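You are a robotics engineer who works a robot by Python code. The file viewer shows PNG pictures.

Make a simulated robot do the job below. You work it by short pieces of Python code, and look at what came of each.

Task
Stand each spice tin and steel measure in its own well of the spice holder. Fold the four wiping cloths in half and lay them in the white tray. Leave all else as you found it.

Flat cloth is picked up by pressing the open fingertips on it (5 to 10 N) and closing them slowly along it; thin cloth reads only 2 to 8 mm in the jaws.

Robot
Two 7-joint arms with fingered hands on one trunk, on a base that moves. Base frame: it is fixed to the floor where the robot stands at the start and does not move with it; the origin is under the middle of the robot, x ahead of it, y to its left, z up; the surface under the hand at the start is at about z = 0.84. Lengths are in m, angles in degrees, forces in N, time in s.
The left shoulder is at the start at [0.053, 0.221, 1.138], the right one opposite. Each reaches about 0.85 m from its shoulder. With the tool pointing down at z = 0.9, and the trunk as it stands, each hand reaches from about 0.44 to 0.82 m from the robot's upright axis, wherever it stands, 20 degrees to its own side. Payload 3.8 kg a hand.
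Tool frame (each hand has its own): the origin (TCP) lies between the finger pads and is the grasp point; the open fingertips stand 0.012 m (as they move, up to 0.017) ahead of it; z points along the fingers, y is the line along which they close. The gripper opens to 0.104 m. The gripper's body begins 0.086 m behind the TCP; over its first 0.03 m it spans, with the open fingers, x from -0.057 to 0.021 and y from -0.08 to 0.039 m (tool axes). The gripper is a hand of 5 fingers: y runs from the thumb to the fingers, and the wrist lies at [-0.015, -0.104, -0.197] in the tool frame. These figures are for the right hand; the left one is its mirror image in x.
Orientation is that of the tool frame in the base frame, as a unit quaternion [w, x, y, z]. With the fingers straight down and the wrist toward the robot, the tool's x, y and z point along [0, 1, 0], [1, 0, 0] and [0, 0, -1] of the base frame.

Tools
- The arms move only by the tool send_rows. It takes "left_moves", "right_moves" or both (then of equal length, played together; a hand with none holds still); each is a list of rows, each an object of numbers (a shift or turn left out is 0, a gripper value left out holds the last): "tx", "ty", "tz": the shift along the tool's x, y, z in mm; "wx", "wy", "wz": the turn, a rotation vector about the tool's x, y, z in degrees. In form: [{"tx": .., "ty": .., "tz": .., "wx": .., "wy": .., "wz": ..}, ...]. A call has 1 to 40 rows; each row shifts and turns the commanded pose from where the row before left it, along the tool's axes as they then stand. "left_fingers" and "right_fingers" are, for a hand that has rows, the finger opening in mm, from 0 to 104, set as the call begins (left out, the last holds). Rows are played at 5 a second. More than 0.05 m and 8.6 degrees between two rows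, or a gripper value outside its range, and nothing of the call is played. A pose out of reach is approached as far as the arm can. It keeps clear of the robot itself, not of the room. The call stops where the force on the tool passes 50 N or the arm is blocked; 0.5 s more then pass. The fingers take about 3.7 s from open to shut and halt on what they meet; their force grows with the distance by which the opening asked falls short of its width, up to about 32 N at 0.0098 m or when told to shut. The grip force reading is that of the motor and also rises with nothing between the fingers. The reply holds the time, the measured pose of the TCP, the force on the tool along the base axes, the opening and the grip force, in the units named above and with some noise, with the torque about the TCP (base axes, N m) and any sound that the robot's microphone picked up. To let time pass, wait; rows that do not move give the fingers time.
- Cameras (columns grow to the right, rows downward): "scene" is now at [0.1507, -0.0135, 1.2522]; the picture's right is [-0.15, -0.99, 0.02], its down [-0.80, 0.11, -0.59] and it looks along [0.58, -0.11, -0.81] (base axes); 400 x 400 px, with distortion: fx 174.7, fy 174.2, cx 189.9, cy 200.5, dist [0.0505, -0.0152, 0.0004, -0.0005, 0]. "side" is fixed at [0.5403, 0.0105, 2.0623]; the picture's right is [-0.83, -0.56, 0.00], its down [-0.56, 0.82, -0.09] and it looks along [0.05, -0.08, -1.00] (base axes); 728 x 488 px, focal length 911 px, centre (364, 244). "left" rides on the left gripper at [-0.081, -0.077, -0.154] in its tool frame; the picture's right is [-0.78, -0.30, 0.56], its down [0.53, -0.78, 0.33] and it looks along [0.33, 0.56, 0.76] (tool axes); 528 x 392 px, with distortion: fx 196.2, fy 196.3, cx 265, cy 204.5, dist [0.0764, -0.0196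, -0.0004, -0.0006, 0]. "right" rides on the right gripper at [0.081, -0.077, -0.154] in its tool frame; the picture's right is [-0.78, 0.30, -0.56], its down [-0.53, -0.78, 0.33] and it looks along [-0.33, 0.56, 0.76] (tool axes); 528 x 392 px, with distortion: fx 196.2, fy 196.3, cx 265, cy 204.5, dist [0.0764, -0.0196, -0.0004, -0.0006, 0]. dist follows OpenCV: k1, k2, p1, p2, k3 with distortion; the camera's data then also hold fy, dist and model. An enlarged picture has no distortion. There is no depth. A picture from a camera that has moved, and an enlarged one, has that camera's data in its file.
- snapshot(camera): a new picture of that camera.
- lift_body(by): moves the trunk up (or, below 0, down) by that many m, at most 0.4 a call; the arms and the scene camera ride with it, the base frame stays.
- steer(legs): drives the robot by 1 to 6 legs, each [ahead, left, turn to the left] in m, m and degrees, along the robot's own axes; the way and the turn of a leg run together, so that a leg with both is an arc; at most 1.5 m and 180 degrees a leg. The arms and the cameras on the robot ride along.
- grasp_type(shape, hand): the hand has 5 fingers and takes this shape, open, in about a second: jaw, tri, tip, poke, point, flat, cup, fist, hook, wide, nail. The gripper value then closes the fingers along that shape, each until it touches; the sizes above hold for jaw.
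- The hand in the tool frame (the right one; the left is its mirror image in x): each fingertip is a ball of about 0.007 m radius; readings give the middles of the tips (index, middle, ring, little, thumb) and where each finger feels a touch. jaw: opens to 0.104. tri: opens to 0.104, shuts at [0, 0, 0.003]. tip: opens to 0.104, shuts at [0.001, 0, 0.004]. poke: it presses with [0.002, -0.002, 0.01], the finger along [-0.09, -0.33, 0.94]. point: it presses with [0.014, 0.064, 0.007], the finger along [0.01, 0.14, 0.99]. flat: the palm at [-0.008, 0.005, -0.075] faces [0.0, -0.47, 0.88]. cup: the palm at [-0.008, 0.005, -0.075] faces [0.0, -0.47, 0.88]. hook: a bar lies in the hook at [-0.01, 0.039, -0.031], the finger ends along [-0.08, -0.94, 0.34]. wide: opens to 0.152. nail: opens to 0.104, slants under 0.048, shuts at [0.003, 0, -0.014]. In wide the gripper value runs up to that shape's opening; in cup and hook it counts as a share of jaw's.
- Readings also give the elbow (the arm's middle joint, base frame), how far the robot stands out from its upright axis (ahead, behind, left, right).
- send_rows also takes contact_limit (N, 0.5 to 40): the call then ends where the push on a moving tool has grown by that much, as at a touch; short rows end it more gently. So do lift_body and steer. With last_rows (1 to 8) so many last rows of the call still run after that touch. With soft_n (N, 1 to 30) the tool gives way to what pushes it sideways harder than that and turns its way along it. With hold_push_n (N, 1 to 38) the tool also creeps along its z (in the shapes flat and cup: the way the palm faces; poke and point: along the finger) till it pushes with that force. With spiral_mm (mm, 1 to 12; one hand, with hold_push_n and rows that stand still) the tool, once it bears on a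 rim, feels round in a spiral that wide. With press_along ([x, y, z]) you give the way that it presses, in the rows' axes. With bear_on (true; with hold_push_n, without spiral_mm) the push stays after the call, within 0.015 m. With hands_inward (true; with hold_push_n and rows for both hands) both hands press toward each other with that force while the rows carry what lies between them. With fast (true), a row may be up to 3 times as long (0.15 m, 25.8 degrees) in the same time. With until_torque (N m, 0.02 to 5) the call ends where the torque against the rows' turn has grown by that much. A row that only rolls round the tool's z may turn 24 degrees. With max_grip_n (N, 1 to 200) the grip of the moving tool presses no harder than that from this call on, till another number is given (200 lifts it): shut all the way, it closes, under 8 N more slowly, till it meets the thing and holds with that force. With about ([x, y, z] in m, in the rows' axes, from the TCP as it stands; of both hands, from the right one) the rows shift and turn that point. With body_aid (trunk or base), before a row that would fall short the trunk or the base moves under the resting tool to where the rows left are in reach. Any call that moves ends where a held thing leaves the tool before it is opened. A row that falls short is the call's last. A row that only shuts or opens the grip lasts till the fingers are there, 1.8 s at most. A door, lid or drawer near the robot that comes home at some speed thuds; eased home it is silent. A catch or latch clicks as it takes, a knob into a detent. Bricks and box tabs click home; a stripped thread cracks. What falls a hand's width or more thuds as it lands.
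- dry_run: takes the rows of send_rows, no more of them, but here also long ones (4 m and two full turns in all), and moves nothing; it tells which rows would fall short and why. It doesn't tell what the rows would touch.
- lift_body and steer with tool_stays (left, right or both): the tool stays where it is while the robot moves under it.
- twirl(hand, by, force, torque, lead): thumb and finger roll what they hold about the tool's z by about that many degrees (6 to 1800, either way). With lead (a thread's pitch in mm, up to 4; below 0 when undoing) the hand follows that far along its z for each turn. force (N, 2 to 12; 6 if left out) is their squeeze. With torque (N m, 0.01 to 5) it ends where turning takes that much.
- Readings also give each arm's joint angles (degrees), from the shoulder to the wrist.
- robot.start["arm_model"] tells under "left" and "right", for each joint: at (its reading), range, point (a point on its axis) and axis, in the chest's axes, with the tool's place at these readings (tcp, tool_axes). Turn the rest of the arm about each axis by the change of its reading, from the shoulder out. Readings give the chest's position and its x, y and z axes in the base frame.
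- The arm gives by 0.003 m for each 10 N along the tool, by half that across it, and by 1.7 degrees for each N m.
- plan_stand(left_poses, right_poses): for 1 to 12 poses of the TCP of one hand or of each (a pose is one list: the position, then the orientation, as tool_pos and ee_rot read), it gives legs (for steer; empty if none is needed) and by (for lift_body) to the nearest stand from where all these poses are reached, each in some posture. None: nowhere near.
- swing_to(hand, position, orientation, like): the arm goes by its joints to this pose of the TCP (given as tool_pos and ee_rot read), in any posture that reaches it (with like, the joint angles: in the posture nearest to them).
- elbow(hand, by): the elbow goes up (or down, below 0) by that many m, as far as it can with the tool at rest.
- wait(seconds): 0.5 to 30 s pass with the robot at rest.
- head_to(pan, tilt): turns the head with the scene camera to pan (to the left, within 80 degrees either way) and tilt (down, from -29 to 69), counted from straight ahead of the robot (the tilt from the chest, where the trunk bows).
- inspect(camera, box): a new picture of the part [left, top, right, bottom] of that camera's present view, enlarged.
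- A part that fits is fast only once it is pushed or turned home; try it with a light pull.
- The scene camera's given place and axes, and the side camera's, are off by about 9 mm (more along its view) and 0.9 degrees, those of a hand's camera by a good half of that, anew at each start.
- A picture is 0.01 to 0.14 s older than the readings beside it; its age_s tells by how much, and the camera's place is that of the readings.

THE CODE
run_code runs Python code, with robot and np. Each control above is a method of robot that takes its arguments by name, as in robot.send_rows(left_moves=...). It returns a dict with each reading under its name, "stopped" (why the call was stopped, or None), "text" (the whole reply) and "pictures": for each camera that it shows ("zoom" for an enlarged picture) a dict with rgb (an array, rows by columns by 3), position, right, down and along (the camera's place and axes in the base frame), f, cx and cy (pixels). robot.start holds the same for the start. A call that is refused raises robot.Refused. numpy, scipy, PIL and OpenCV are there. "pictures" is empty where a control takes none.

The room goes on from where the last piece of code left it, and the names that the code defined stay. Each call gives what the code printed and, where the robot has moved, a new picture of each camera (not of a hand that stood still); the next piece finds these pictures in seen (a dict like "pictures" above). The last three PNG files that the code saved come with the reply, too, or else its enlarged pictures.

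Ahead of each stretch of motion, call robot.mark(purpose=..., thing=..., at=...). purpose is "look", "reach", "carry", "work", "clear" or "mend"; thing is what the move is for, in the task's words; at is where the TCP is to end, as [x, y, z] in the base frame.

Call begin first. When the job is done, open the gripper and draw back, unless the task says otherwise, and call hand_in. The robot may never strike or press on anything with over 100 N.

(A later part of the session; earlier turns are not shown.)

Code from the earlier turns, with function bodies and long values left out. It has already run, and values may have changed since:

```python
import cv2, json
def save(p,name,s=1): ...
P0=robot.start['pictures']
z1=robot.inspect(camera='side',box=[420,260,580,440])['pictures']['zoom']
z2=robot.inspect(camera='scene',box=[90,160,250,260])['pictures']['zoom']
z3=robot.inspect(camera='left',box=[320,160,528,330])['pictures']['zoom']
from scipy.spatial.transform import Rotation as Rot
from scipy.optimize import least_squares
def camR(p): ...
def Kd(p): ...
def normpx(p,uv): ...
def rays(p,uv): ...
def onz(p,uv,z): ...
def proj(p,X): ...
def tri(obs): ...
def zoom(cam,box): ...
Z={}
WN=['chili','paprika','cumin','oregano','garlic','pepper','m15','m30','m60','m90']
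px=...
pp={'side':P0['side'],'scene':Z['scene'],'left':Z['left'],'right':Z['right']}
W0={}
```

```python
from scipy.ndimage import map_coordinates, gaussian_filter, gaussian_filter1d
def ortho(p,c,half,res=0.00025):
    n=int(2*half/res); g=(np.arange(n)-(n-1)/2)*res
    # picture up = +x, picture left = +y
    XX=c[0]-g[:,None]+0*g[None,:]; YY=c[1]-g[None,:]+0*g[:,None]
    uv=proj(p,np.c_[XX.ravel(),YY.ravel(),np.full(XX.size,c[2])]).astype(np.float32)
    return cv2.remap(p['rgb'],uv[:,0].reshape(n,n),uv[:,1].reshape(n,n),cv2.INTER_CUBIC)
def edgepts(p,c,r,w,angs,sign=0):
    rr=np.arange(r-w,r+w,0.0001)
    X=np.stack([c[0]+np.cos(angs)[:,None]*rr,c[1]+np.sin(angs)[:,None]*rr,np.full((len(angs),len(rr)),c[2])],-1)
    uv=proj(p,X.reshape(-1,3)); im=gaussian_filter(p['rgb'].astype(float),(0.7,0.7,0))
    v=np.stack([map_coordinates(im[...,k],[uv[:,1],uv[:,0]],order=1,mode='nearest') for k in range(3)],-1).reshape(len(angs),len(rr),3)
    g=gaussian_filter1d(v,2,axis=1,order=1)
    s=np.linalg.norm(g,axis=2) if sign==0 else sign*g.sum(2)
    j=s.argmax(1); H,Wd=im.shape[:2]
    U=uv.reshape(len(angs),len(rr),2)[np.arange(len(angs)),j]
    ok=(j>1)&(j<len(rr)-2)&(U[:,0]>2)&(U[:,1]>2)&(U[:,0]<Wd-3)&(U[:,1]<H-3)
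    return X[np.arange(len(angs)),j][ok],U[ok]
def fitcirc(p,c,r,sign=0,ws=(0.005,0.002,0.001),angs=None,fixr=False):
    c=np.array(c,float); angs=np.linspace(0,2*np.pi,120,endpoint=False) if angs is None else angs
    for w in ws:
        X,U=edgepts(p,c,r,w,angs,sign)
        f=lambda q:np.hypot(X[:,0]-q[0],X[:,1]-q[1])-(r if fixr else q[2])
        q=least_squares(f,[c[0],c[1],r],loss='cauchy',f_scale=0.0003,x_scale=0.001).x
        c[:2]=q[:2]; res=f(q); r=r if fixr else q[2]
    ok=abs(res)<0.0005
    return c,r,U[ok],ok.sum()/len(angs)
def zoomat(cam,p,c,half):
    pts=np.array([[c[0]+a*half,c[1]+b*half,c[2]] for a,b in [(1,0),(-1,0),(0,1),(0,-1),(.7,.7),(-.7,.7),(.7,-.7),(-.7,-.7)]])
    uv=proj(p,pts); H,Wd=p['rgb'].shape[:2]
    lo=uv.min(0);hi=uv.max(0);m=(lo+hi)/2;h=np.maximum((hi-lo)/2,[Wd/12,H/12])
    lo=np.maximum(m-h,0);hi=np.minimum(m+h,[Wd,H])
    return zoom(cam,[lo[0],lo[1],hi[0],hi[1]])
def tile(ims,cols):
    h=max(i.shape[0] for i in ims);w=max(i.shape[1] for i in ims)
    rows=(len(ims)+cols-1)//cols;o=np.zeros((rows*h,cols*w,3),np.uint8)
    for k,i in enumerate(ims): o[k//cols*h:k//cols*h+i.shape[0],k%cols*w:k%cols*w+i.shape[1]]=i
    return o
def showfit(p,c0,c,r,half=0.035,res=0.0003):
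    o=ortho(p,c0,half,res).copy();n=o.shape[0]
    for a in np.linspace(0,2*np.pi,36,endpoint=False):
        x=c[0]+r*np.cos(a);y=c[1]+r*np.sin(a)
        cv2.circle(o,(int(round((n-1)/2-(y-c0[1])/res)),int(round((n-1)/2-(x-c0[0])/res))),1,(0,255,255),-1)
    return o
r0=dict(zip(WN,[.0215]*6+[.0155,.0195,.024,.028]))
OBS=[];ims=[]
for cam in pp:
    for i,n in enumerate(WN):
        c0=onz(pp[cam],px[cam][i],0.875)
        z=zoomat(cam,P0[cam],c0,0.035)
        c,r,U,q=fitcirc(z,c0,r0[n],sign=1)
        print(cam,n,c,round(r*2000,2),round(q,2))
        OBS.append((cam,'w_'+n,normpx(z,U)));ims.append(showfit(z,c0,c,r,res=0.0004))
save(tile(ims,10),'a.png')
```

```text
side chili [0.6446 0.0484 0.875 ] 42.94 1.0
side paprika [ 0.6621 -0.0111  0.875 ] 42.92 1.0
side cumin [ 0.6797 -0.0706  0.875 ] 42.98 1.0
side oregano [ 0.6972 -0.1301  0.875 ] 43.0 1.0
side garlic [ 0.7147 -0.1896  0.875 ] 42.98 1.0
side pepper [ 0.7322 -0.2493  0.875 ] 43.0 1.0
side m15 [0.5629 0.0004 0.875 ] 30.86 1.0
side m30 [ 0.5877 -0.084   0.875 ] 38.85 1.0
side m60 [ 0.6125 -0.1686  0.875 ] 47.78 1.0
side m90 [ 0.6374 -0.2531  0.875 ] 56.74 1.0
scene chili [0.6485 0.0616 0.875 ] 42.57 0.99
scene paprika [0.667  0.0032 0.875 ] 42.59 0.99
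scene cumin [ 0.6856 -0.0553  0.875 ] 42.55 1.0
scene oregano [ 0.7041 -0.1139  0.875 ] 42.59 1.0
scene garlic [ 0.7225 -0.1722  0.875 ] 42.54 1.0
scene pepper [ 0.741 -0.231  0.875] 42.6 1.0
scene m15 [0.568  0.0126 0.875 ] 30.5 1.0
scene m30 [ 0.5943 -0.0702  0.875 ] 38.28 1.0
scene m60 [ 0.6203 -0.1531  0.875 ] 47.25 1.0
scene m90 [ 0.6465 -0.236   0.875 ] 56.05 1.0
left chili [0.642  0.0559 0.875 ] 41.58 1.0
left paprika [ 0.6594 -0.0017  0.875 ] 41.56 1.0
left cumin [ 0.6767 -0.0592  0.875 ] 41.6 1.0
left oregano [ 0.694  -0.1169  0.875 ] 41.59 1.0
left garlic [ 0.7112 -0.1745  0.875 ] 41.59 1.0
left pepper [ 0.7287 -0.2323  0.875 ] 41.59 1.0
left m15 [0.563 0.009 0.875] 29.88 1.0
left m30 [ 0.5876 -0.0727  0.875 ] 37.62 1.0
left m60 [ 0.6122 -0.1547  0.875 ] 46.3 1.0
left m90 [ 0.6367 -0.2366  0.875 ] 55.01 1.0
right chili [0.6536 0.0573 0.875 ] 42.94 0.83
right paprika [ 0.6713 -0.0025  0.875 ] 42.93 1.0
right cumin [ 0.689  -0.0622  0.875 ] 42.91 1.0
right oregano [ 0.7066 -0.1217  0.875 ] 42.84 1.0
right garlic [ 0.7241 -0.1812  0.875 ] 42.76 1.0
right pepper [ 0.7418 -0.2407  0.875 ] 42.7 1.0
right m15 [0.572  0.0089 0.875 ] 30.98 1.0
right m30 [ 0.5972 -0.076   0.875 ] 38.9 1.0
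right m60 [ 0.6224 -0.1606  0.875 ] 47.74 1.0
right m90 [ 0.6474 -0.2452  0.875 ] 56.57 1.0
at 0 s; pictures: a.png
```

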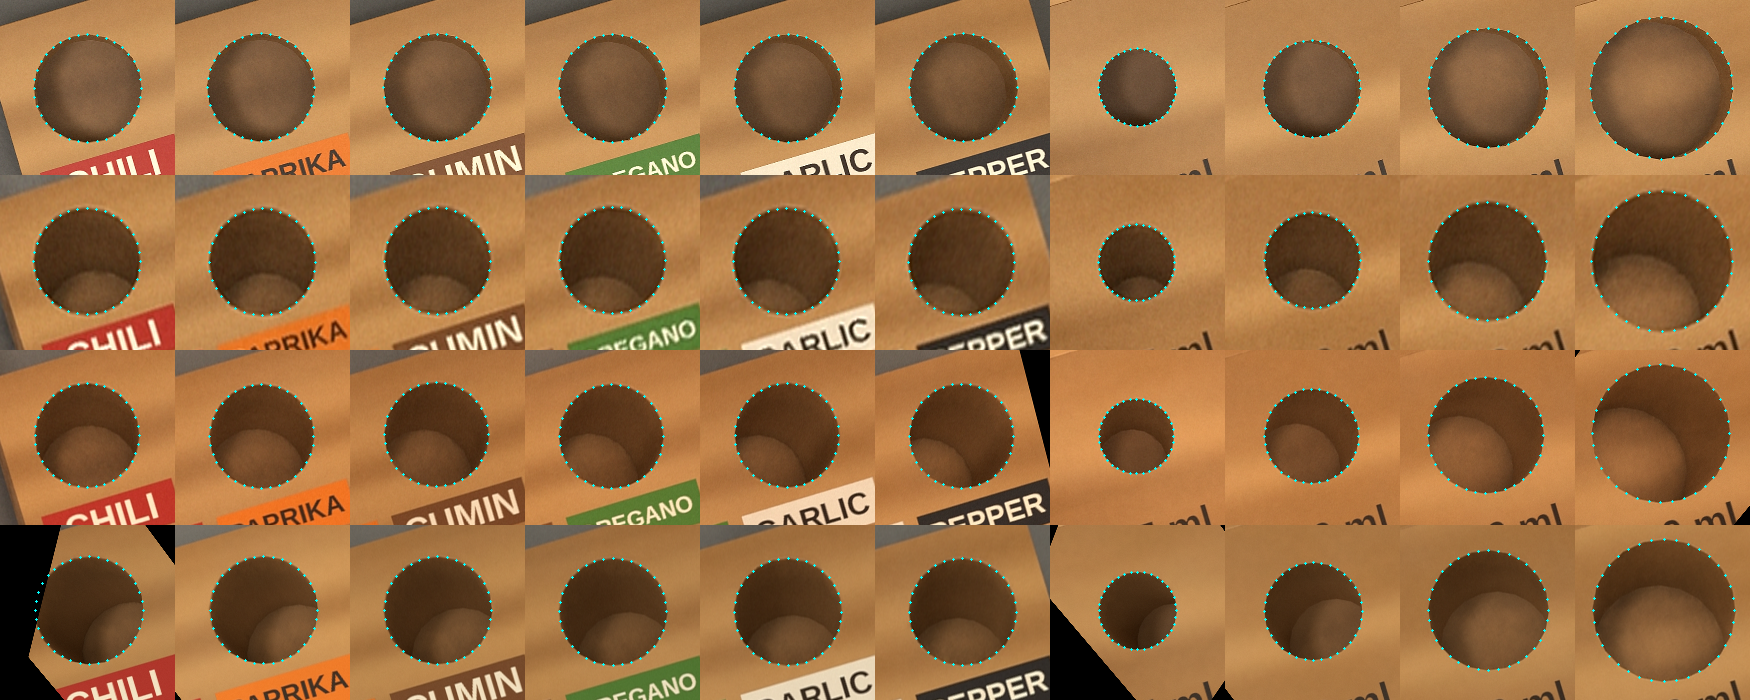

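```python
CAMS=['side','scene','left','right']
SIG={'side':(0.006,0.55),'scene':(0.006,0.55),'left':(0.004,0.35),'right':(0.004,0.35)}
def corr(p,d):
    # d: shift (cam axes, m), rotvec (cam axes, rad)
    R=camR(p);R2=R@Rot.from_rotvec(d[3:]).as_matrix()
    q=dict(p);q['position']=np.array(p['position'])+R@d[:3];q['right'],q['down'],q['along']=R2.T
    return q
def circres(p,n,c,r):
    v=np.c_[n,np.ones(len(n))]@camR(p).T;o=p['position'];t=(c[2]-o[2])/v[:,2]
    X=o+v*t[:,None];return np.hypot(X[:,0]-c[0],X[:,1]-c[1])-r
def ba(OBS,init,extra=None):
    names=list(init)
    def un(x):
        D={c:x[6*i:6*i+6] for i,c in enumerate(CAMS)}
        O={n:x[24+4*i:28+4*i] for i,n in enumerate(names)}
        return D,O
    def f(x):
        D,O=un(x);pc={c:corr(P0[c],D[c]) for c in CAMS};R=[]
        for c in CAMS: R+= [D[c][:3]/SIG[c][0],np.degrees(D[c][3:])/SIG[c][1]]
        for cam,n,nn in OBS: R.append(circres(pc[cam],nn[::3],O[n][:3],O[n][3])/0.0004)
        zs=np.array([O[n][2] for n in names if n.startswith('w_')]);R.append((zs-zs.mean())/0.0001)
        if extra: R.append(extra(pc,O))
        return np.concatenate(R)
    x0=np.r_[np.zeros(24),np.concatenate([init[n] for n in names])]
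    s=least_squares(f,x0,x_scale=0.001)
    return un(s.x)+(s,)
init={'w_'+n:np.r_[W0[n],r0[n]] for n in WN}
D,O,s=ba(OBS,init)
for c in CAMS: print(c,D[c][:3]*1000,np.degrees(D[c][3:]))
for n in O: print(n,O[n][:3],O[n][3]*2000)
print(np.sqrt(np.mean(s.fun[24:]**2))*0.4)
PC={c:corr(P0[c],D[c]) for c in CAMS}
tp={'side':{'chili':(865,931),'paprika':(422,695),'cumin':(545,787),'oregano':(252,509),'garlic':(390,326),'m15':(918,649),'m30':(519,181),'m60':(1048,585),'m90':(934,800)},
'scene':{'chili':(351,643),'paprika':(337,403),'cumin':(323,464),'oregano':(376,328),'garlic':(492,323),'pepper':(312,540),'m15':(552,573),'m30':(588,342),'m60':(651,596),'m90':(472,633)},
'left':{'chili':(868,743),'paprika':(640,396),'cumin':(672,480),'oregano':(623,275),'garlic':(741,167),'pepper':(718,588),'m15':(1103,484),'m30':(882,75),'m90':(1042,657)}}
sc={'side':2,'scene':3,'left':2.5}
T0={}
for n in WN:
    X,e=tri([(PC[c],np.array(tp[c][n])/sc[c]) for c in tp if n in tp[c]]);T0[n]=X;print(n,X,np.round(np.array(e)*1000,1))
```

```text
side [-4.4349  1.5629  7.0483] [-0.0203 -0.2645 -0.3826]
scene [ 0.7085 -2.4867 -3.4777] [-0.3894  0.4941  0.4666]
left [-2.3554 -3.724  -4.8819] [-0.0392 -0.0777 -0.0621]
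right [-3.9391  3.0618  2.3052] [ 0.2106  0.2854 -0.0231]
w_chili [0.6507 0.0553 0.8727] 42.75194848415213
w_paprika [ 0.6686 -0.0039  0.8727] 42.765046743364834
w_cumin [ 0.6865 -0.063   0.8727] 42.78301106503195
w_oregano [ 0.7043 -0.1222  0.8728] 42.77097862679262
w_garlic [ 0.7221 -0.1813  0.8727] 42.756478432453164
w_pepper [ 0.7401 -0.2406  0.8727] 42.78354196061969
w_m15 [0.5697 0.0069 0.8727] 30.732250170084153
w_m30 [ 0.595  -0.077   0.8728] 38.63644331772749
w_m60 [ 0.6203 -0.161   0.8727] 47.5767673907842
w_m90 [ 0.6456 -0.245   0.8727] 56.47416254501754
0.12099763503082535
chili [0.3806 0.107  0.91  ] [1.  0.5 1.4]
paprika [0.6904 0.1444 0.9113] [1.2 1.3 0.5]
cumin [0.5941 0.1487 0.9087] [0.3 0.7 0.8]
oregano [0.8465 0.1102 0.9111] [1.6 0.8 0.9]
garlic [ 0.8427 -0.0334  0.9108] [0.8 1.6 1.5]
pepper [0.4943 0.1484 0.9082] [0.2 0.2]
m15 [ 0.4489 -0.0557  0.8826] [0.5 0.5 0.7]
m30 [ 0.8363 -0.1601  0.8836] [0.2 0.8 0.7]
m60 [ 0.4047 -0.1361  0.8915] [0.2 0.2]
m90 [0.3878 0.0177 0.8931] [0.8 1.2 1.2]
at 0 s; pictures: none, as the robot has not moved
```

```python
rt=dict(zip(WN,[.0205]*6+[.014,.018,.0225,.027]))
ZT={};ims=[]
for cam in ['side','scene','left']:
    for n in WN:
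        if n not in tp[cam]: ims.append(np.zeros((175,175,3),np.uint8));continue
        z=zoomat(cam,PC[cam],T0[n],0.04);ZT[cam,n]=z;zc=corr(z,D[cam])
        c,r,U,q=fitcirc(zc,T0[n],rt[n],ws=(0.002,0.001))
        print(cam,n,c,round(r*2000,2),round(q,2))
        ims.append(showfit(zc,T0[n],c,r,res=0.0004))
save(tile(ims,10),'a.png')
save(tile([ZT['scene',n]['rgb'] for n in ['chili','pepper','cumin','m15','m60','m90']],3),'b.png',1.3)
```

```text
side chili [0.3815 0.1073 0.91  ] 41.06 0.78
side paprika [0.6894 0.1451 0.9113] 40.6 0.93
side cumin [0.5943 0.148  0.9087] 40.1 0.91
side oregano [0.8465 0.1119 0.9111] 39.32 0.94
side garlic [ 0.8419 -0.033   0.9108] 42.06 0.72
side m15 [ 0.4488 -0.055   0.8826] 25.89 0.75
side m30 [ 0.8363 -0.1596  0.8836] 35.36 0.88
side m60 [ 0.4053 -0.1368  0.8915] 42.79 0.65
side m90 [0.388  0.0179 0.8931] 50.63 0.82
scene chili [0.3821 0.1082 0.91  ] 39.69 0.95
scene paprika [0.6917 0.1459 0.9113] 39.95 0.97
scene cumin [0.5942 0.1488 0.9087] 41.02 0.61
scene oregano [0.8485 0.1119 0.9111] 40.42 0.9
scene garlic [ 0.8453 -0.0332  0.9108] 40.51 0.98
scene pepper [0.496  0.1493 0.9082] 41.6 0.68
scene m15 [ 0.4487 -0.0548  0.8826] 25.76 0.82
scene m30 [ 0.8367 -0.1597  0.8836] 33.66 0.72
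scene m60 [ 0.4048 -0.1358  0.8915] 44.44 0.87
scene m90 [0.3876 0.0181 0.8931] 53.37 0.98
left chili [0.381  0.1069 0.91  ] 40.59 0.75
left paprika [0.6912 0.146  0.9113] 39.79 0.98
left cumin [0.5955 0.1492 0.9087] 42.46 0.57
left oregano [0.8482 0.1118 0.9111] 40.06 0.93
left garlic [ 0.8454 -0.0336  0.9108] 40.36 0.98
left pepper [0.4953 0.1499 0.9082] 39.77 0.95
left m15 [ 0.4489 -0.0556  0.8826] 27.19 0.89
left m30 [ 0.8362 -0.1599  0.8836] 33.75 0.75
left m90 [0.3884 0.0173 0.8931] 51.53 0.75
at 0 s; pictures: a.png, b.png
```

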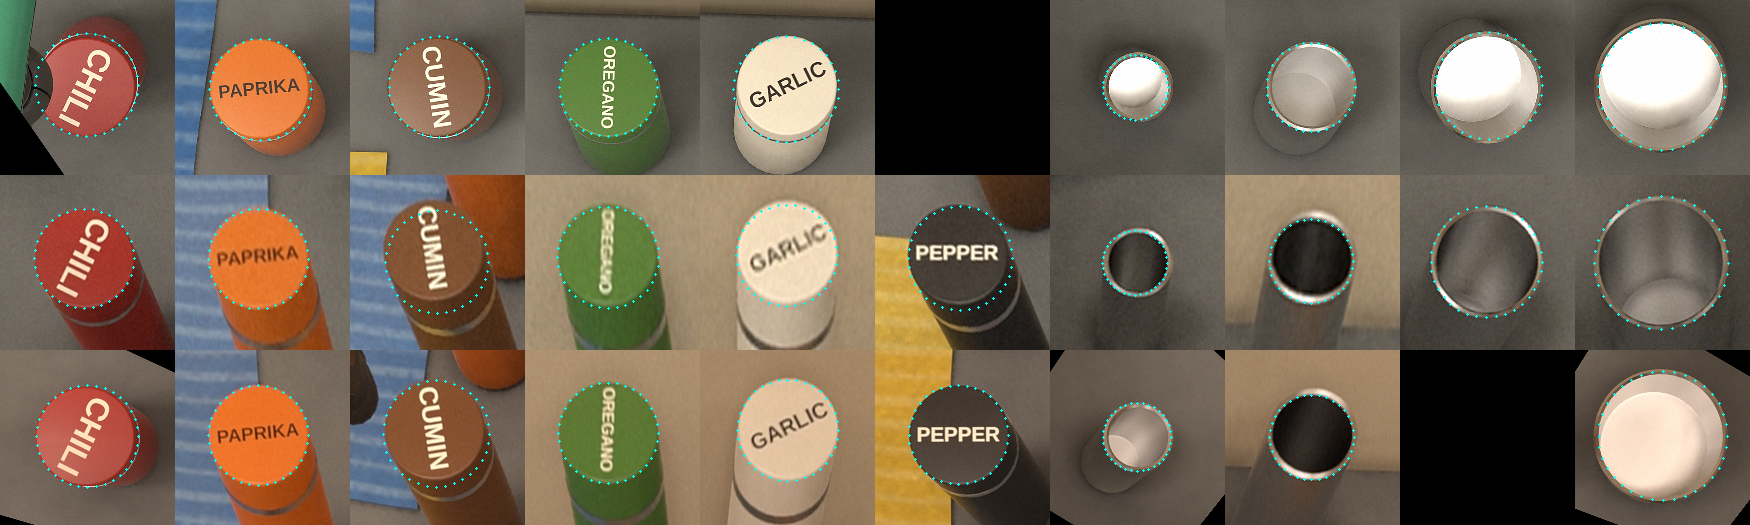

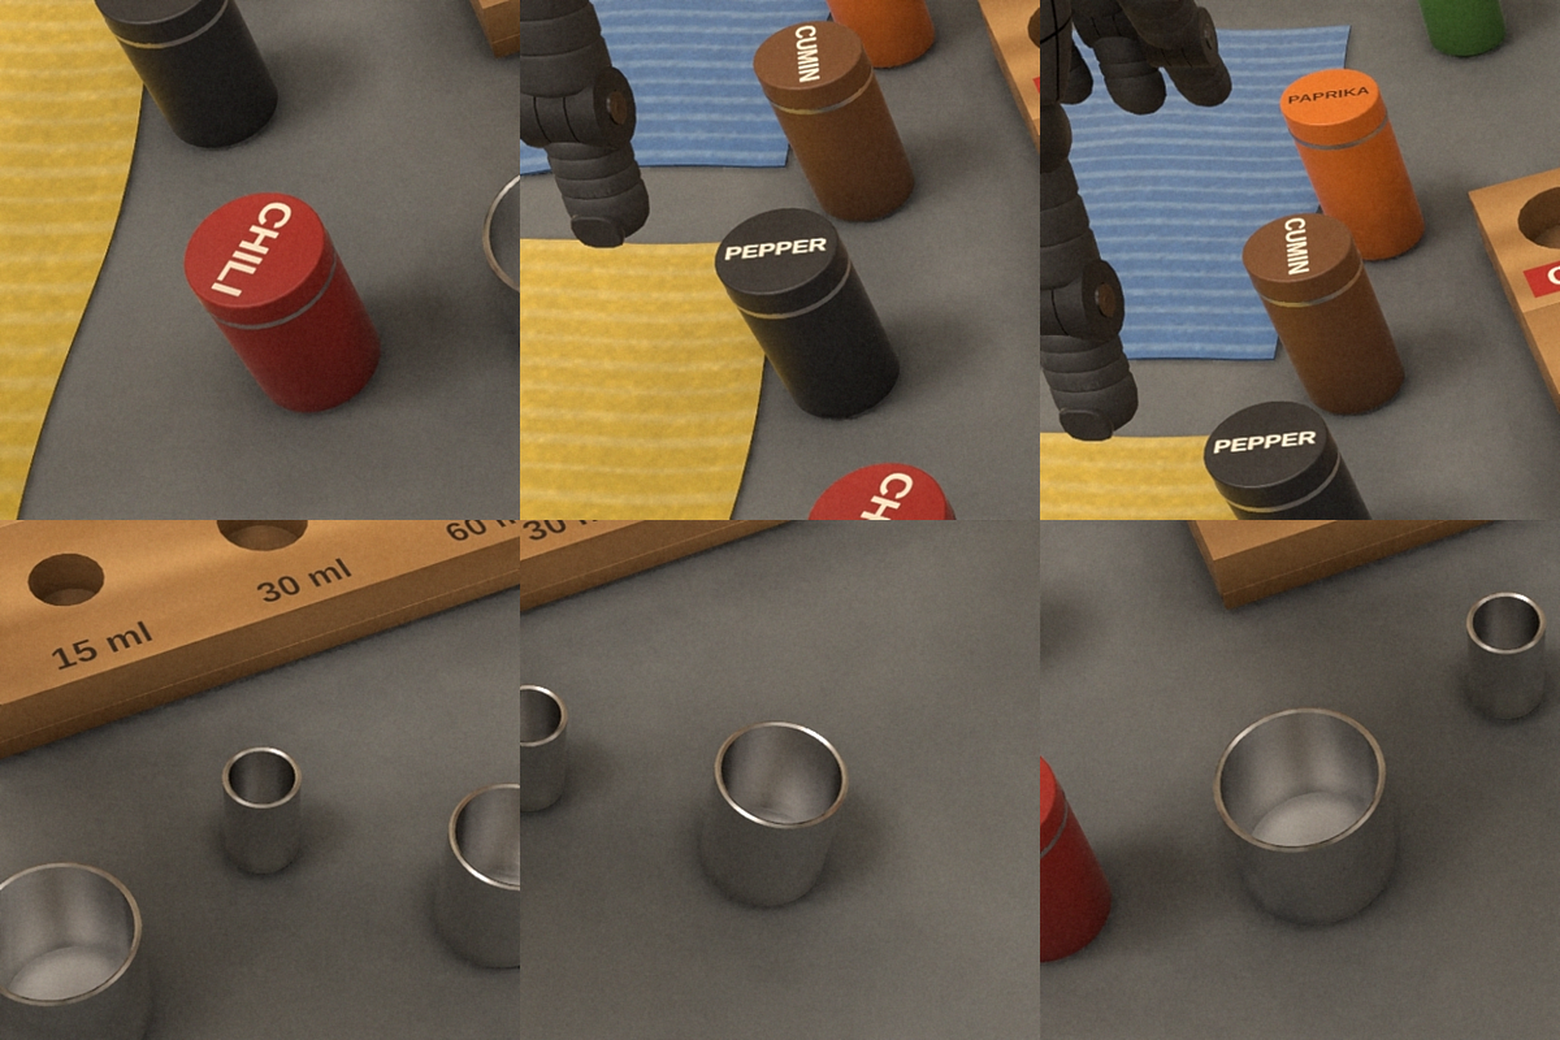

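```python
OB2=list(OBS);init2={k:v.copy() for k,v in O.items()};ims=[]
zt=dict(zip(WN,[0.913]*6+[0.883,0.8848,0.892,0.893]))
rt=dict(zip(WN,[.0199]*6+[.0137,.0178,.0223,.0267]))
for cam in ['side','scene','left']:
    for n in WN:
        if n not in tp[cam]: ims.append(np.zeros((175,175,3),np.uint8));continue
        z=ZT[cam,n];zc=corr(z,D[cam]);c0=T0[n].copy();c0[2]=zt[n]
        c,r,U,q=fitcirc(zc,c0,rt[n],ws=(0.002,0.001,0.0007),fixr=True)
        print(cam,n,c,round(r*2000,2),round(q,2))
        ims.append(showfit(zc,c0,c,r,res=0.0004))
        if n[0]!='m': OB2.append((cam,'t_'+n,normpx(z,U)));init2['t_'+n]=np.r_[c,r]
save(tile(ims,10),'a.png')
# table level from tin foot and holder corner
print(tri([(corr(Z['scene'],D['scene']),np.array([229,901])/3),(corr(Z['left'],D['left']),np.array([462,962])/2.5)]))
print(tri([(corr(Z['scene'],D['scene']),np.array([1129,598])/3),(corr(Z['right'],D['right']),np.array([1187,965])/2.5)]))
def orthoR(p,x0,x1,y0,y1,z,res=0.001,grid=0.1):
    xs=np.arange(x1,x0,-res);ys=np.arange(y1,y0,-res)
    XX,YY=np.meshgrid(xs,ys,indexing='ij');X=np.c_[XX.ravel(),YY.ravel(),np.full(XX.size,z)]
    Xc=(X-p['position'])@camR(p);uv=proj(p,X).astype(np.float32)
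    bad=(Xc[:,2]<0.01)|(np.hypot(Xc[:,0],Xc[:,1])>1.85*Xc[:,2]);uv[bad]=-10
    o=cv2.remap(p['rgb'],uv[:,0].reshape(XX.shape),uv[:,1].reshape(XX.shape),cv2.INTER_CUBIC).copy()
    if grid:
        for x in np.arange(np.ceil(x0/grid)*grid,x1,grid):
            i=int(round((x1-x)/res));o[i:i+1,::4]=(255,255,255);cv2.putText(o,'%.2f'%x,(2,i-2),0,0.45,(255,255,0),1)
        for y in np.arange(np.ceil(y0/grid)*grid,y1,grid):
            j=int(round((y1-y)/res));o[::4,j:j+1]=(255,255,255);cv2.putText(o,'%.2f'%y,(j+2,14),0,0.45,(255,255,0),1)
    return o
save(orthoR(PC['scene'],0.2,1.0,-0.9,0.9,0.84,0.0012),'b.png')
save(orthoR(PC['left'],0.2,1.0,-0.4,0.9,0.84,0.001),'c.png')
```

```text
side chili [0.3812 0.1073 0.913 ] 39.8 0.97
side paprika [0.6896 0.1455 0.913 ] 39.8 1.0
side cumin [0.5941 0.1475 0.913 ] 39.8 1.0
side oregano [0.8459 0.1116 0.913 ] 39.8 0.98
side garlic [ 0.8429 -0.0332  0.913 ] 39.8 1.0
side m15 [ 0.4495 -0.0558  0.883 ] 27.4 1.0
side m30 [ 0.836  -0.1595  0.8848] 35.6 1.0
side m60 [ 0.4049 -0.1357  0.892 ] 44.6 0.75
side m90 [0.3888 0.0184 0.893 ] 53.4 0.85
scene chili [0.3801 0.1071 0.913 ] 39.8 1.0
scene paprika [0.6891 0.1453 0.913 ] 39.8 1.0
scene cumin [0.5935 0.1483 0.913 ] 39.8 1.0
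scene oregano [0.8455 0.1115 0.913 ] 39.8 0.98
scene garlic [ 0.8423 -0.0332  0.913 ] 39.8 1.0
scene pepper [0.4926 0.148  0.913 ] 39.8 0.99
scene m15 [ 0.4485 -0.0558  0.883 ] 27.4 1.0
scene m30 [ 0.8343 -0.1607  0.8848] 35.6 0.9
scene m60 [ 0.4046 -0.1356  0.892 ] 44.6 1.0
scene m90 [0.3876 0.0181 0.893 ] 53.4 1.0
left chili [0.3807 0.1063 0.913 ] 39.8 1.0
left paprika [0.6893 0.1454 0.913 ] 39.8 1.0
left cumin [0.5936 0.1483 0.913 ] 39.8 1.0
left oregano [0.8452 0.1114 0.913 ] 39.8 1.0
left garlic [ 0.8422 -0.0331  0.913 ] 39.8 1.0
left pepper [0.4929 0.1479 0.913 ] 39.8 1.0
left m15 [ 0.4487 -0.0555  0.883 ] 27.4 0.97
left m30 [ 0.8357 -0.1594  0.8848] 35.6 1.0
left m90 [0.3886 0.0186 0.893 ] 53.4 1.0
(array([0.5024, 0.0459, 0.8435]), [np.float64(0.0005716200065929874), np.float64(0.000571620006593011)])
(array([ 0.6054, -0.3135,  0.8503]), [np.float64(0.0007443707455698501), np.float64(0.000744370745569811)])
at 0 s; pictures: a.png, b.png, c.png
```

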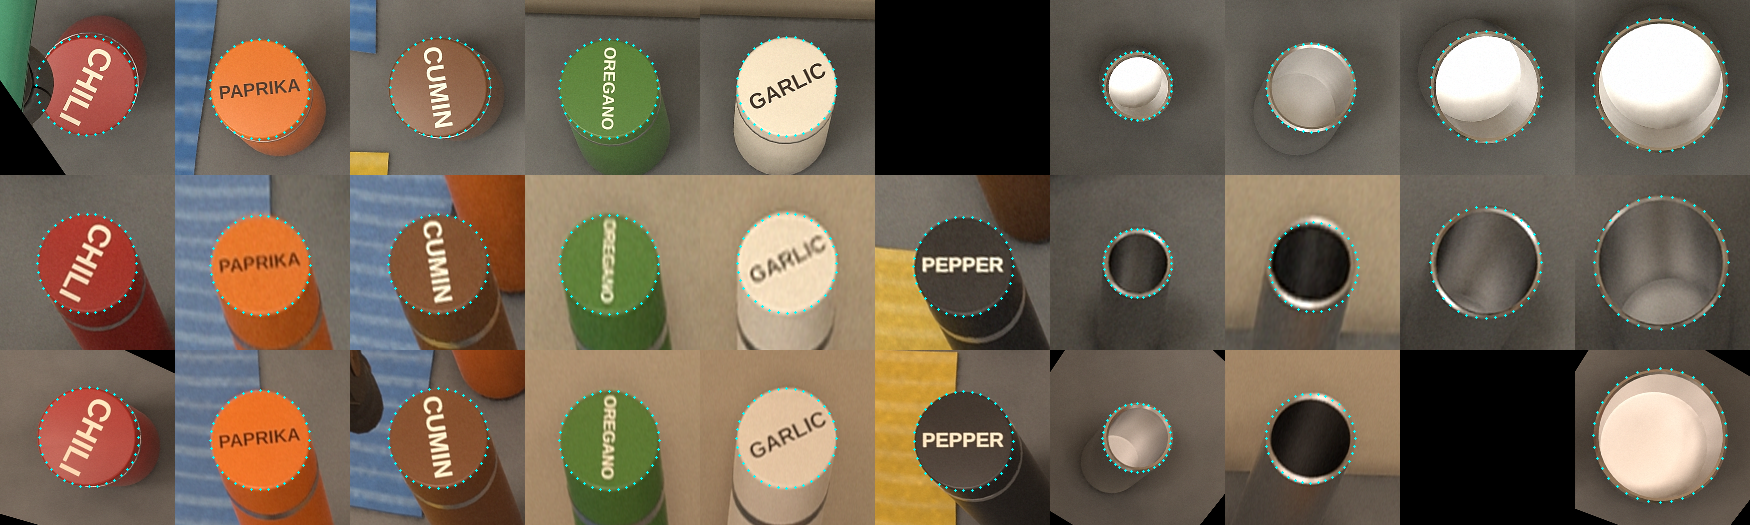

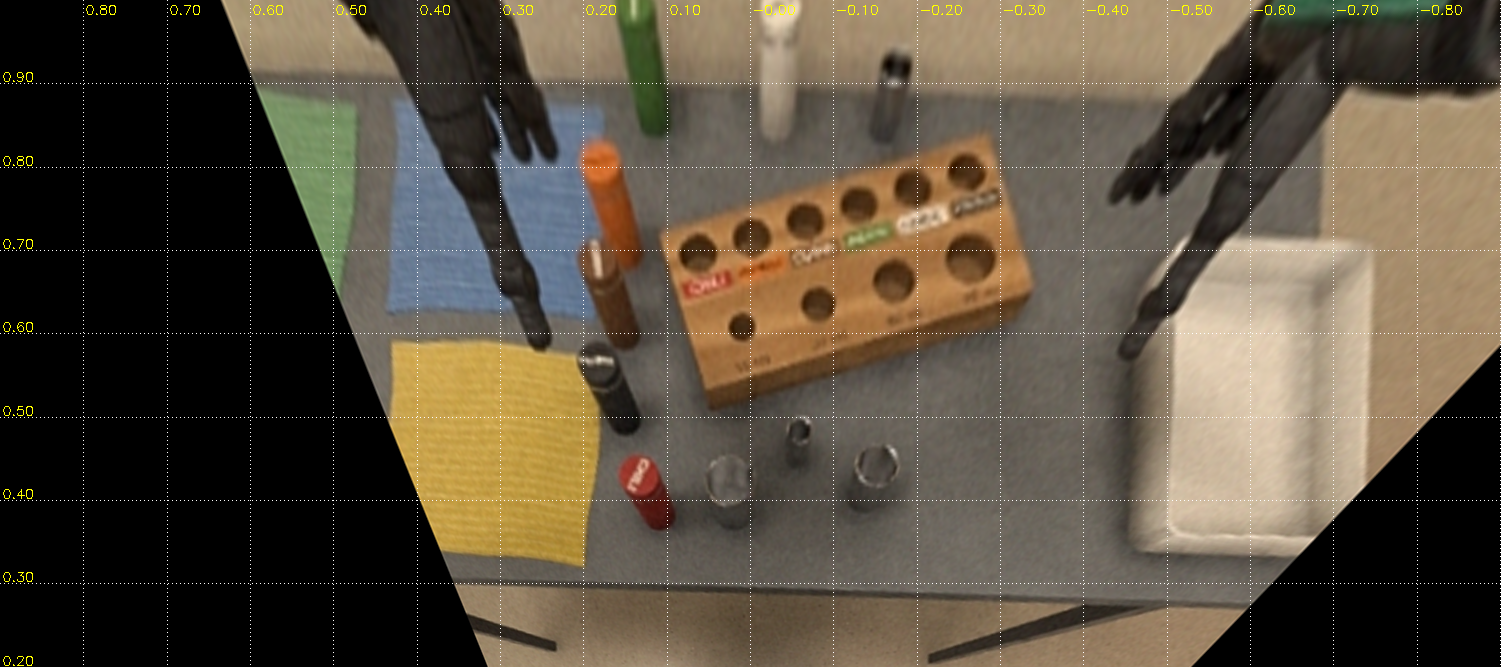

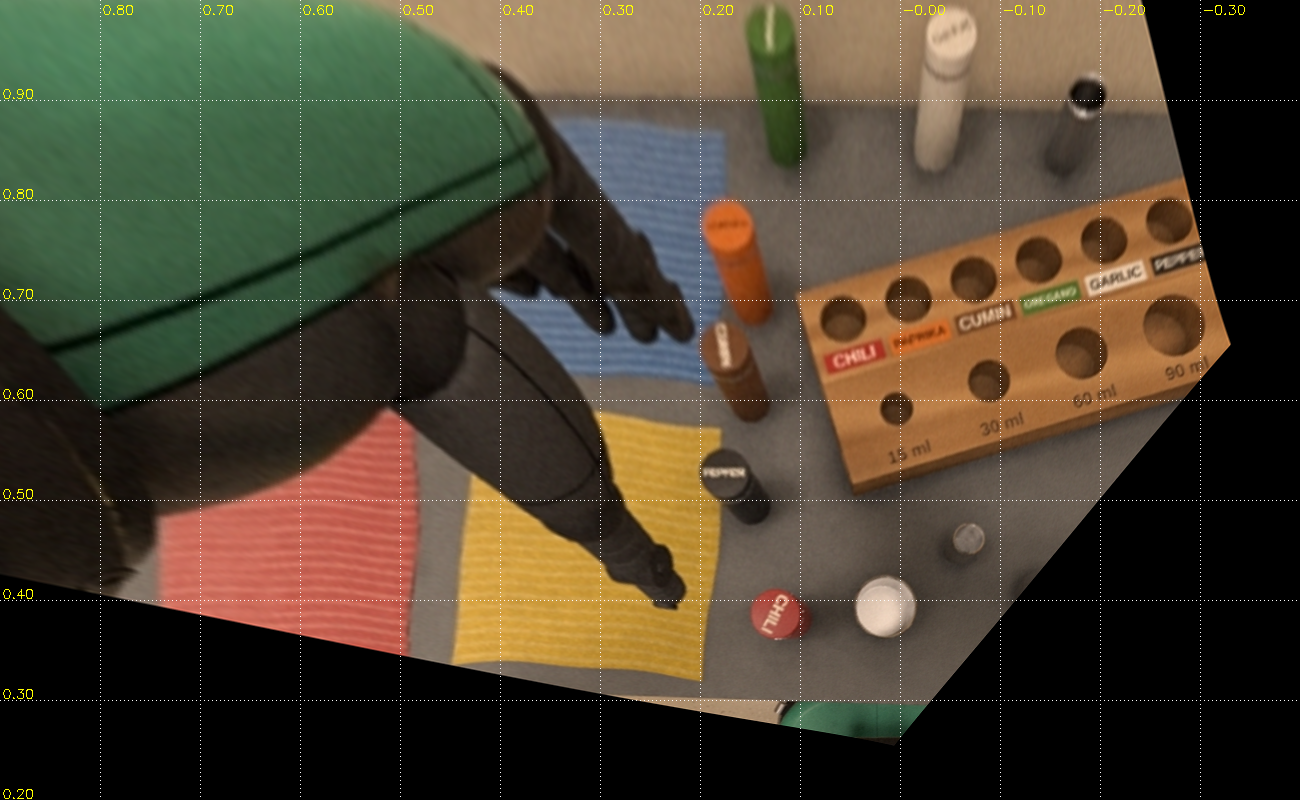

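```python
WELL={n:O['w_'+n][:3].copy() for n in WN}
ITEM={'chili':(0.3807,0.1068),'paprika':(0.6893,0.1454),'cumin':(0.5936,0.1481),'oregano':(0.8455,0.1115),'garlic':(0.8424,-0.0332),'pepper':(0.4928,0.148),
'm15':(0.4487,-0.0556),'m30':(0.8358,-0.1595),'m60':(0.4047,-0.1356),'m90':(0.3882,0.0183)}
ZTAB=0.843
def q2R(q): return Rot.from_quat([q[1],q[2],q[3],q[0]])
def R2q(R): x,y,z,w=R.as_quat(); return [w,x,y,z]
RD=Rot.from_matrix(np.array([[0,1,0],[1,0,0],[0,0,-1.]]).T)
def Rd(yaw=0,pitch=0,roll=0):
    # yaw about base z; pitch>0: fingers point ahead (along tool y); roll about tool y
    return Rot.from_euler('z',yaw,degrees=True)*RD*Rot.from_euler('x',-pitch,degrees=True)*Rot.from_euler('y',roll,degrees=True)
LAST=robot.start
def pose(h,r=None):
    r=r or LAST
    return np.array(r[h+'_tool_pos']),q2R(r[h+'_ee_rot'])
def torows(p0,R0,poses):
    rows=[]
    for p,R in poses:
        t=R0.inv().apply(np.array(p)-p0)*1000;w=np.degrees((R0.inv()*R).as_rotvec())
        rows.append(dict(tx=float(t[0]),ty=float(t[1]),tz=float(t[2]),wx=float(w[0]),wy=float(w[1]),wz=float(w[2])));p0,R0=np.array(p),R
    return rows
def dry(h,poses):
    p0,R0=pose(h);return robot.dry_run(**{h+'_moves':torows(p0,R0,poses)})
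print(Rd(0,20).apply([0,0,1]))
r=dry('left',[([0.3807,0.1068,0.9],Rd(0))]);print(r)
r=dry('left',[([0.8455,0.1115,0.9],Rd(-30))]);print(r['text'])
r=dry('right',[([0.8358,-0.1595,0.875],Rd(30))]);print(r['text'])
r=dry('right',[([0.3882,0.0183,0.88],Rd(30))]);print(r['text'])
print(robot.plan_stand(left_poses=[[0.8455,0.1115,0.9]+R2q(Rd(-40))],right_poses=[[0.8358,-0.1595,0.875]+R2q(Rd(40))]))
```

```text
[ 0.342   0.     -0.9397]
{'stopped': None, 'text': 'left hand would fall short: row 1 (row 1: joint 4 at its end (1 is at the shoulder); short by 0.01 m and 0.0 degrees; the last pose is in reach with the trunk moved by 0.05 m; with body_aid the robot looks for a place from which the rows are in reach)\nleft fingertips at the last pose, as now bent (base frame): [[0.439, 0.101, 0.897], [0.44, 0.118, 0.896], [0.441, 0.135, 0.9], [0.438, 0.15, 0.919], [0.322, 0.107, 0.898]]', 'left hand would fall short': 'row 1 (row 1: joint 4 at its end (1 is at the shoulder); short by 0.01 m and 0.0 degrees; the last pose is in reach with the trunk moved by 0.05 m; with body_aid the robot looks for a place from which the rows are in reach)', 'left fingertips at the last pose, as now bent (base frame)': [[0.439, 0.101, 0.897], [0.44, 0.118, 0.896], [0.441, 0.135, 0.9], [0.438, 0.15, 0.919], [0.322, 0.107, 0.898]], 'pictures': {}}
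left hand would fall short: row 1 (row 1: the arm is stretched; short by 0.089 m and 6.0 degrees; no clear posture reaches the last pose from here; it does with the base 0.1 m ahead and 0.0 to the left and the trunk moved by -0.15; with body_aid the robot looks for a place from which the rows are in reach)
left fingertips at the last pose, as now bent (base frame): [[0.893, 0.077, 0.898], [0.902, 0.091, 0.897], [0.911, 0.106, 0.901], [0.916, 0.12, 0.92], [0.794, 0.141, 0.899]]
right hand would fall short: row 1 (row 1: joint 1, 2 at its end (1 is at the shoulder); short by 0.147 m and 11.0 degrees; no clear posture reaches the last pose from here; it does with the base 0.1 m ahead and 0.0 to the left and the trunk moved by -0.15; with body_aid the robot looks for a place from which the rows are in reach)
right fingertips at the last pose, as now bent (base frame): [[0.883, -0.125, 0.872], [0.892, -0.139, 0.871], [0.901, -0.154, 0.875], [0.906, -0.168, 0.894], [0.784, -0.189, 0.873]]
right hand would fall short: row 1 (row 1: joint 1, 2 at its end (1 is at the shoulder); short by 0.004 m and 0.0 degrees; another posture of the arm reaches the last pose; with body_aid the robot looks for a place from which the rows are in reach)
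right fingertips at the last pose, as now bent (base frame): [[0.435, 0.053, 0.877], [0.445, 0.038, 0.876], [0.453, 0.024, 0.88], [0.459, 0.01, 0.899], [0.337, -0.011, 0.878]]
{'stopped': None, 'text': 'legs: [[0.15, 0.0, 0.0]]\nby: 0.0', 'legs': [[0.15, 0.0, 0.0]], 'by': 0.0, 'pictures': {}}
at 0 s; pictures: scene, side
```

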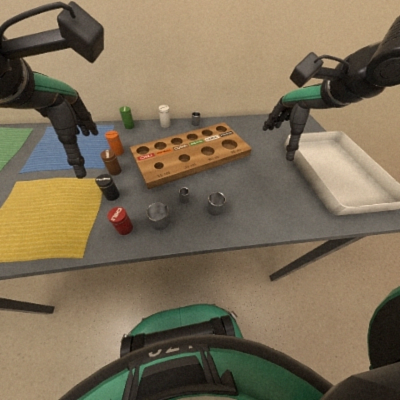

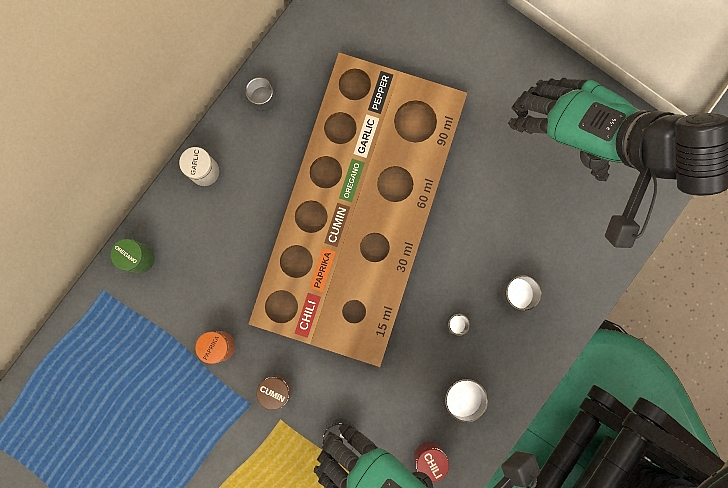

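```python
AM=robot.start['arm_model']
def rotm(a,t):
    K=np.array([[0,-a[2],a[1]],[a[2],0,-a[0]],[-a[1],a[0],0]]);return np.eye(3)+np.sin(t)*K+(1-np.cos(t))*K@K
AMn={h:dict(at=np.array(AM[h]['at']),rng=np.array(AM[h]['range']),pt=np.array(AM[h]['point']),ax=np.array(AM[h]['axis'])/np.linalg.norm(AM[h]['axis'],axis=1)[:,None],tcp=np.array(AM[h]['tcp']),T=Rot.from_matrix(np.array(AM[h]['tool_axes']).T).as_matrix()) for h in ('left','right')}
def chest(r=None):
    r=r or LAST;return np.array(r['chest position']),Rot.from_matrix(np.array(r['chest axes']).T).as_matrix()
def fk(h,q,ch):
    m=AMn[h];R=ch[1].copy();t=ch[0].copy();P=[];A=[]
    for i in range(7):
        P.append(R@m['pt'][i]+t);A.append(R@m['ax'][i])
        Ri=rotm(m['ax'][i],np.radians(q[i]-m['at'][i]));t=t+R@(m['pt'][i]-Ri@m['pt'][i]);R=R@Ri
    return R@m['tcp']+t,R@m['T'],np.array(P),np.array(A)
def ik(h,p,R,q0,ch,qref=None,it=60):
    m=AMn[h];q=np.array(q0,float);Rm=R.as_matrix()
    for k in range(it):
        x,Rx,P,A=fk(h,q,ch);e=np.r_[p-x,0.3*Rot.from_matrix(Rm@Rx.T).as_rotvec()]
        if np.linalg.norm(e)<2e-4: break
        J=np.vstack([np.cross(A,x-P).T,0.3*A.T])
        for _ in range(3):
            dq=np.degrees(J.T@np.linalg.solve(J@J.T+1e-3*np.eye(6),e))
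            bad=((q<=m['rng'][:,0]+2.01)&(dq<0))|((q>=m['rng'][:,1]-2.01)&(dq>0))
            if not bad.any(): break
            J[:,bad]=0
        q=np.clip(q+dq*min(1,15/max(abs(dq).max(),1e-9)),m['rng'][:,0]+2,m['rng'][:,1]-2)
    return q,np.linalg.norm(e),P
ch=chest()
for h in ('left','right'):
    x,Rx,P,A=fk(h,LAST[h+'_joint angles'],ch);print(h,x,LAST[h+'_tool_pos'],P[3],LAST[h+'_elbow'],Rx.T@(P[5]-x),Rx.T@(P[6]-x))
def tryik(h,xy,z,yaws,ch,pitch=0):
    out=[]
    for yw in yaws:
        q0=np.array([60,50,-50,110,60,-70,60.]) if h=='left' else np.array([60,50,-50,110,60,-70,60.])
        q,e,P=ik(h,np.r_[xy,z],Rd(yw,pitch),q0,ch);out.append('%d:%s'%(yw,'ok(%d)'%q[3] if e<1e-3 else '%dmm'%(e*1000)))
    return ' '.join(out)
for n in WN:
    for h,s in (('left',-1),('right',1)):
        zg=0.9 if n[0]!='m' else 0.878
        print(n,h,'| item',tryik(h,ITEM[n],zg,s*np.array([-20,0,20,40,60,80]),ch),'| well',tryik(h,WELL[n][:2],zg+0.01,s*np.array([-20,0,20,40,60]),ch))
```

```text
left [0.4365 0.1213 1.0414] [0.4369, 0.1212, 1.041] [0.249  0.4396 1.1415] [0.2489, 0.44, 1.1411] [ 0.015  -0.1044 -0.1972] [ 0.0151 -0.0713 -0.1533]
right [ 0.4741 -0.2927  1.0029] [0.4745, -0.2927, 1.0024] [ 0.1    -0.4947  1.2337] [0.0998, -0.4949, 1.2328] [-0.0149 -0.1044 -0.1972] [-0.0149 -0.0713 -0.1533]
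chili left | item 20:ok(140) 0:10mm -20:11mm -40:ok(141) -60:ok(135) -80:ok(127) | well 20:ok(74) 0:ok(78) -20:ok(78) -40:ok(72) -60:ok(61)
chili right | item -20:ok(106) 0:ok(114) 20:ok(119) 40:ok(120) 60:ok(118) 80:ok(112) | well -20:ok(54) 0:ok(63) 20:ok(65) 40:ok(61) 60:ok(50)
paprika left | item 20:ok(69) 0:ok(72) -20:ok(68) -40:ok(59) -60:ok(42) -80:9mm | well 20:ok(58) 0:ok(65) -20:ok(66) -40:ok(60) -60:ok(47)
paprika right | item -20:36mm 0:16mm 20:7mm 40:11mm 60:28mm 80:53mm | well -20:ok(60) 0:ok(66) 20:ok(67) 40:ok(61) 60:ok(48)
cumin left | item 20:ok(98) 0:ok(100) -20:ok(98) -40:ok(92) -60:ok(83) -80:ok(70) | well 20:ok(31) 0:ok(45) -20:ok(48) -40:ok(41) -60:ok(11)
cumin right | item -20:ok(49) 0:ok(61) 20:ok(66) 40:ok(65) 60:ok(57) 80:ok(42) | well -20:ok(62) 0:ok(67) 20:ok(66) 40:ok(58) 60:ok(43)
oregano left | item 20:69mm 0:64mm -20:70mm -40:86mm -60:111mm -80:135mm | well 20:32mm 0:14mm -20:7mm -40:13mm -60:32mm
oregano right | item -20:134mm 0:118mm 20:117mm 40:126mm 60:144mm 80:168mm | well -20:ok(62) 0:ok(65) 20:ok(62) 40:ok(52) 60:ok(31)
garlic left | item 20:101mm 0:91mm -20:92mm -40:103mm -60:120mm -80:149mm | well 20:76mm 0:56mm -20:46mm -40:99mm -60:72mm
garlic right | item -20:82mm 0:74mm 20:78mm 40:91mm 60:114mm 80:140mm | well -20:ok(58) 0:ok(60) 20:ok(55) 40:ok(41) 60:8mm
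pepper left | item 20:ok(122) 0:ok(124) -20:ok(122) -40:ok(117) -60:ok(110) -80:ok(101) | well 20:121mm 0:101mm -20:89mm -40:90mm -60:124mm
pepper right | item -20:ok(78) 0:ok(87) 20:ok(92) 40:ok(92) 60:ok(88) 80:ok(80) | well -20:ok(51) 0:ok(51) 20:ok(42) 40:1mm 60:30mm
m15 left | item 20:ok(105) 0:ok(112) -20:ok(115) -40:ok(114) -60:ok(110) -80:ok(103) | well 20:ok(90) 0:ok(95) -20:ok(96) -40:ok(93) -60:ok(86)
m15 right | item -20:ok(122) 0:ok(126) 20:ok(127) 40:ok(124) 60:ok(118) 80:ok(110) | well -20:ok(88) 0:ok(93) 20:ok(95) 40:ok(92) 60:ok(85)
m30 left | item 20:161mm 0:139mm -20:129mm -40:136mm -60:153mm -80:176mm | well 20:ok(68) 0:ok(76) -20:ok(79) -40:ok(76) -60:ok(69)
m30 right | item -20:56mm 0:53mm 20:61mm 40:80mm 60:105mm 80:132mm | well -20:ok(92) 0:ok(96) 20:ok(95) 40:ok(90) 60:ok(81)
m60 left | item 20:ok(96) 0:ok(104) -20:ok(109) -40:ok(111) -60:ok(108) -80:ok(102) | well 20:8mm 0:ok(46) -20:ok(52) -40:ok(51) -60:ok(40)
m60 right | item -20:ok(138) 0:ok(141) 20:ok(140) 40:ok(136) 60:ok(129) 80:ok(121) | well -20:ok(91) 0:ok(93) 20:ok(91) 40:ok(84) 60:ok(73)
m90 left | item 20:ok(127) 0:ok(132) -20:ok(135) -40:ok(133) -60:ok(129) -80:ok(122) | well 20:76mm 0:52mm -20:36mm -40:31mm -60:40mm
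m90 right | item -20:ok(121) 0:ok(127) 20:ok(130) 40:ok(130) 60:ok(126) 80:ok(119) | well -20:ok(86) 0:ok(86) 20:ok(81) 40:ok(72) 60:ok(58)
at 0 s; pictures: none, as the robot has not moved
```

```python
za=zoom('scene',[260,60,400,230]);zb=zoom('side',[490,50,700,260]);zc_=zoom('scene',[100,280,300,400])
save(za,'a.png',2.5);save(zb,'b.png',1.6);save(zc_,'c.png',2.5)
```

```text
at 0 s; pictures: a.png, b.png, c.png
```

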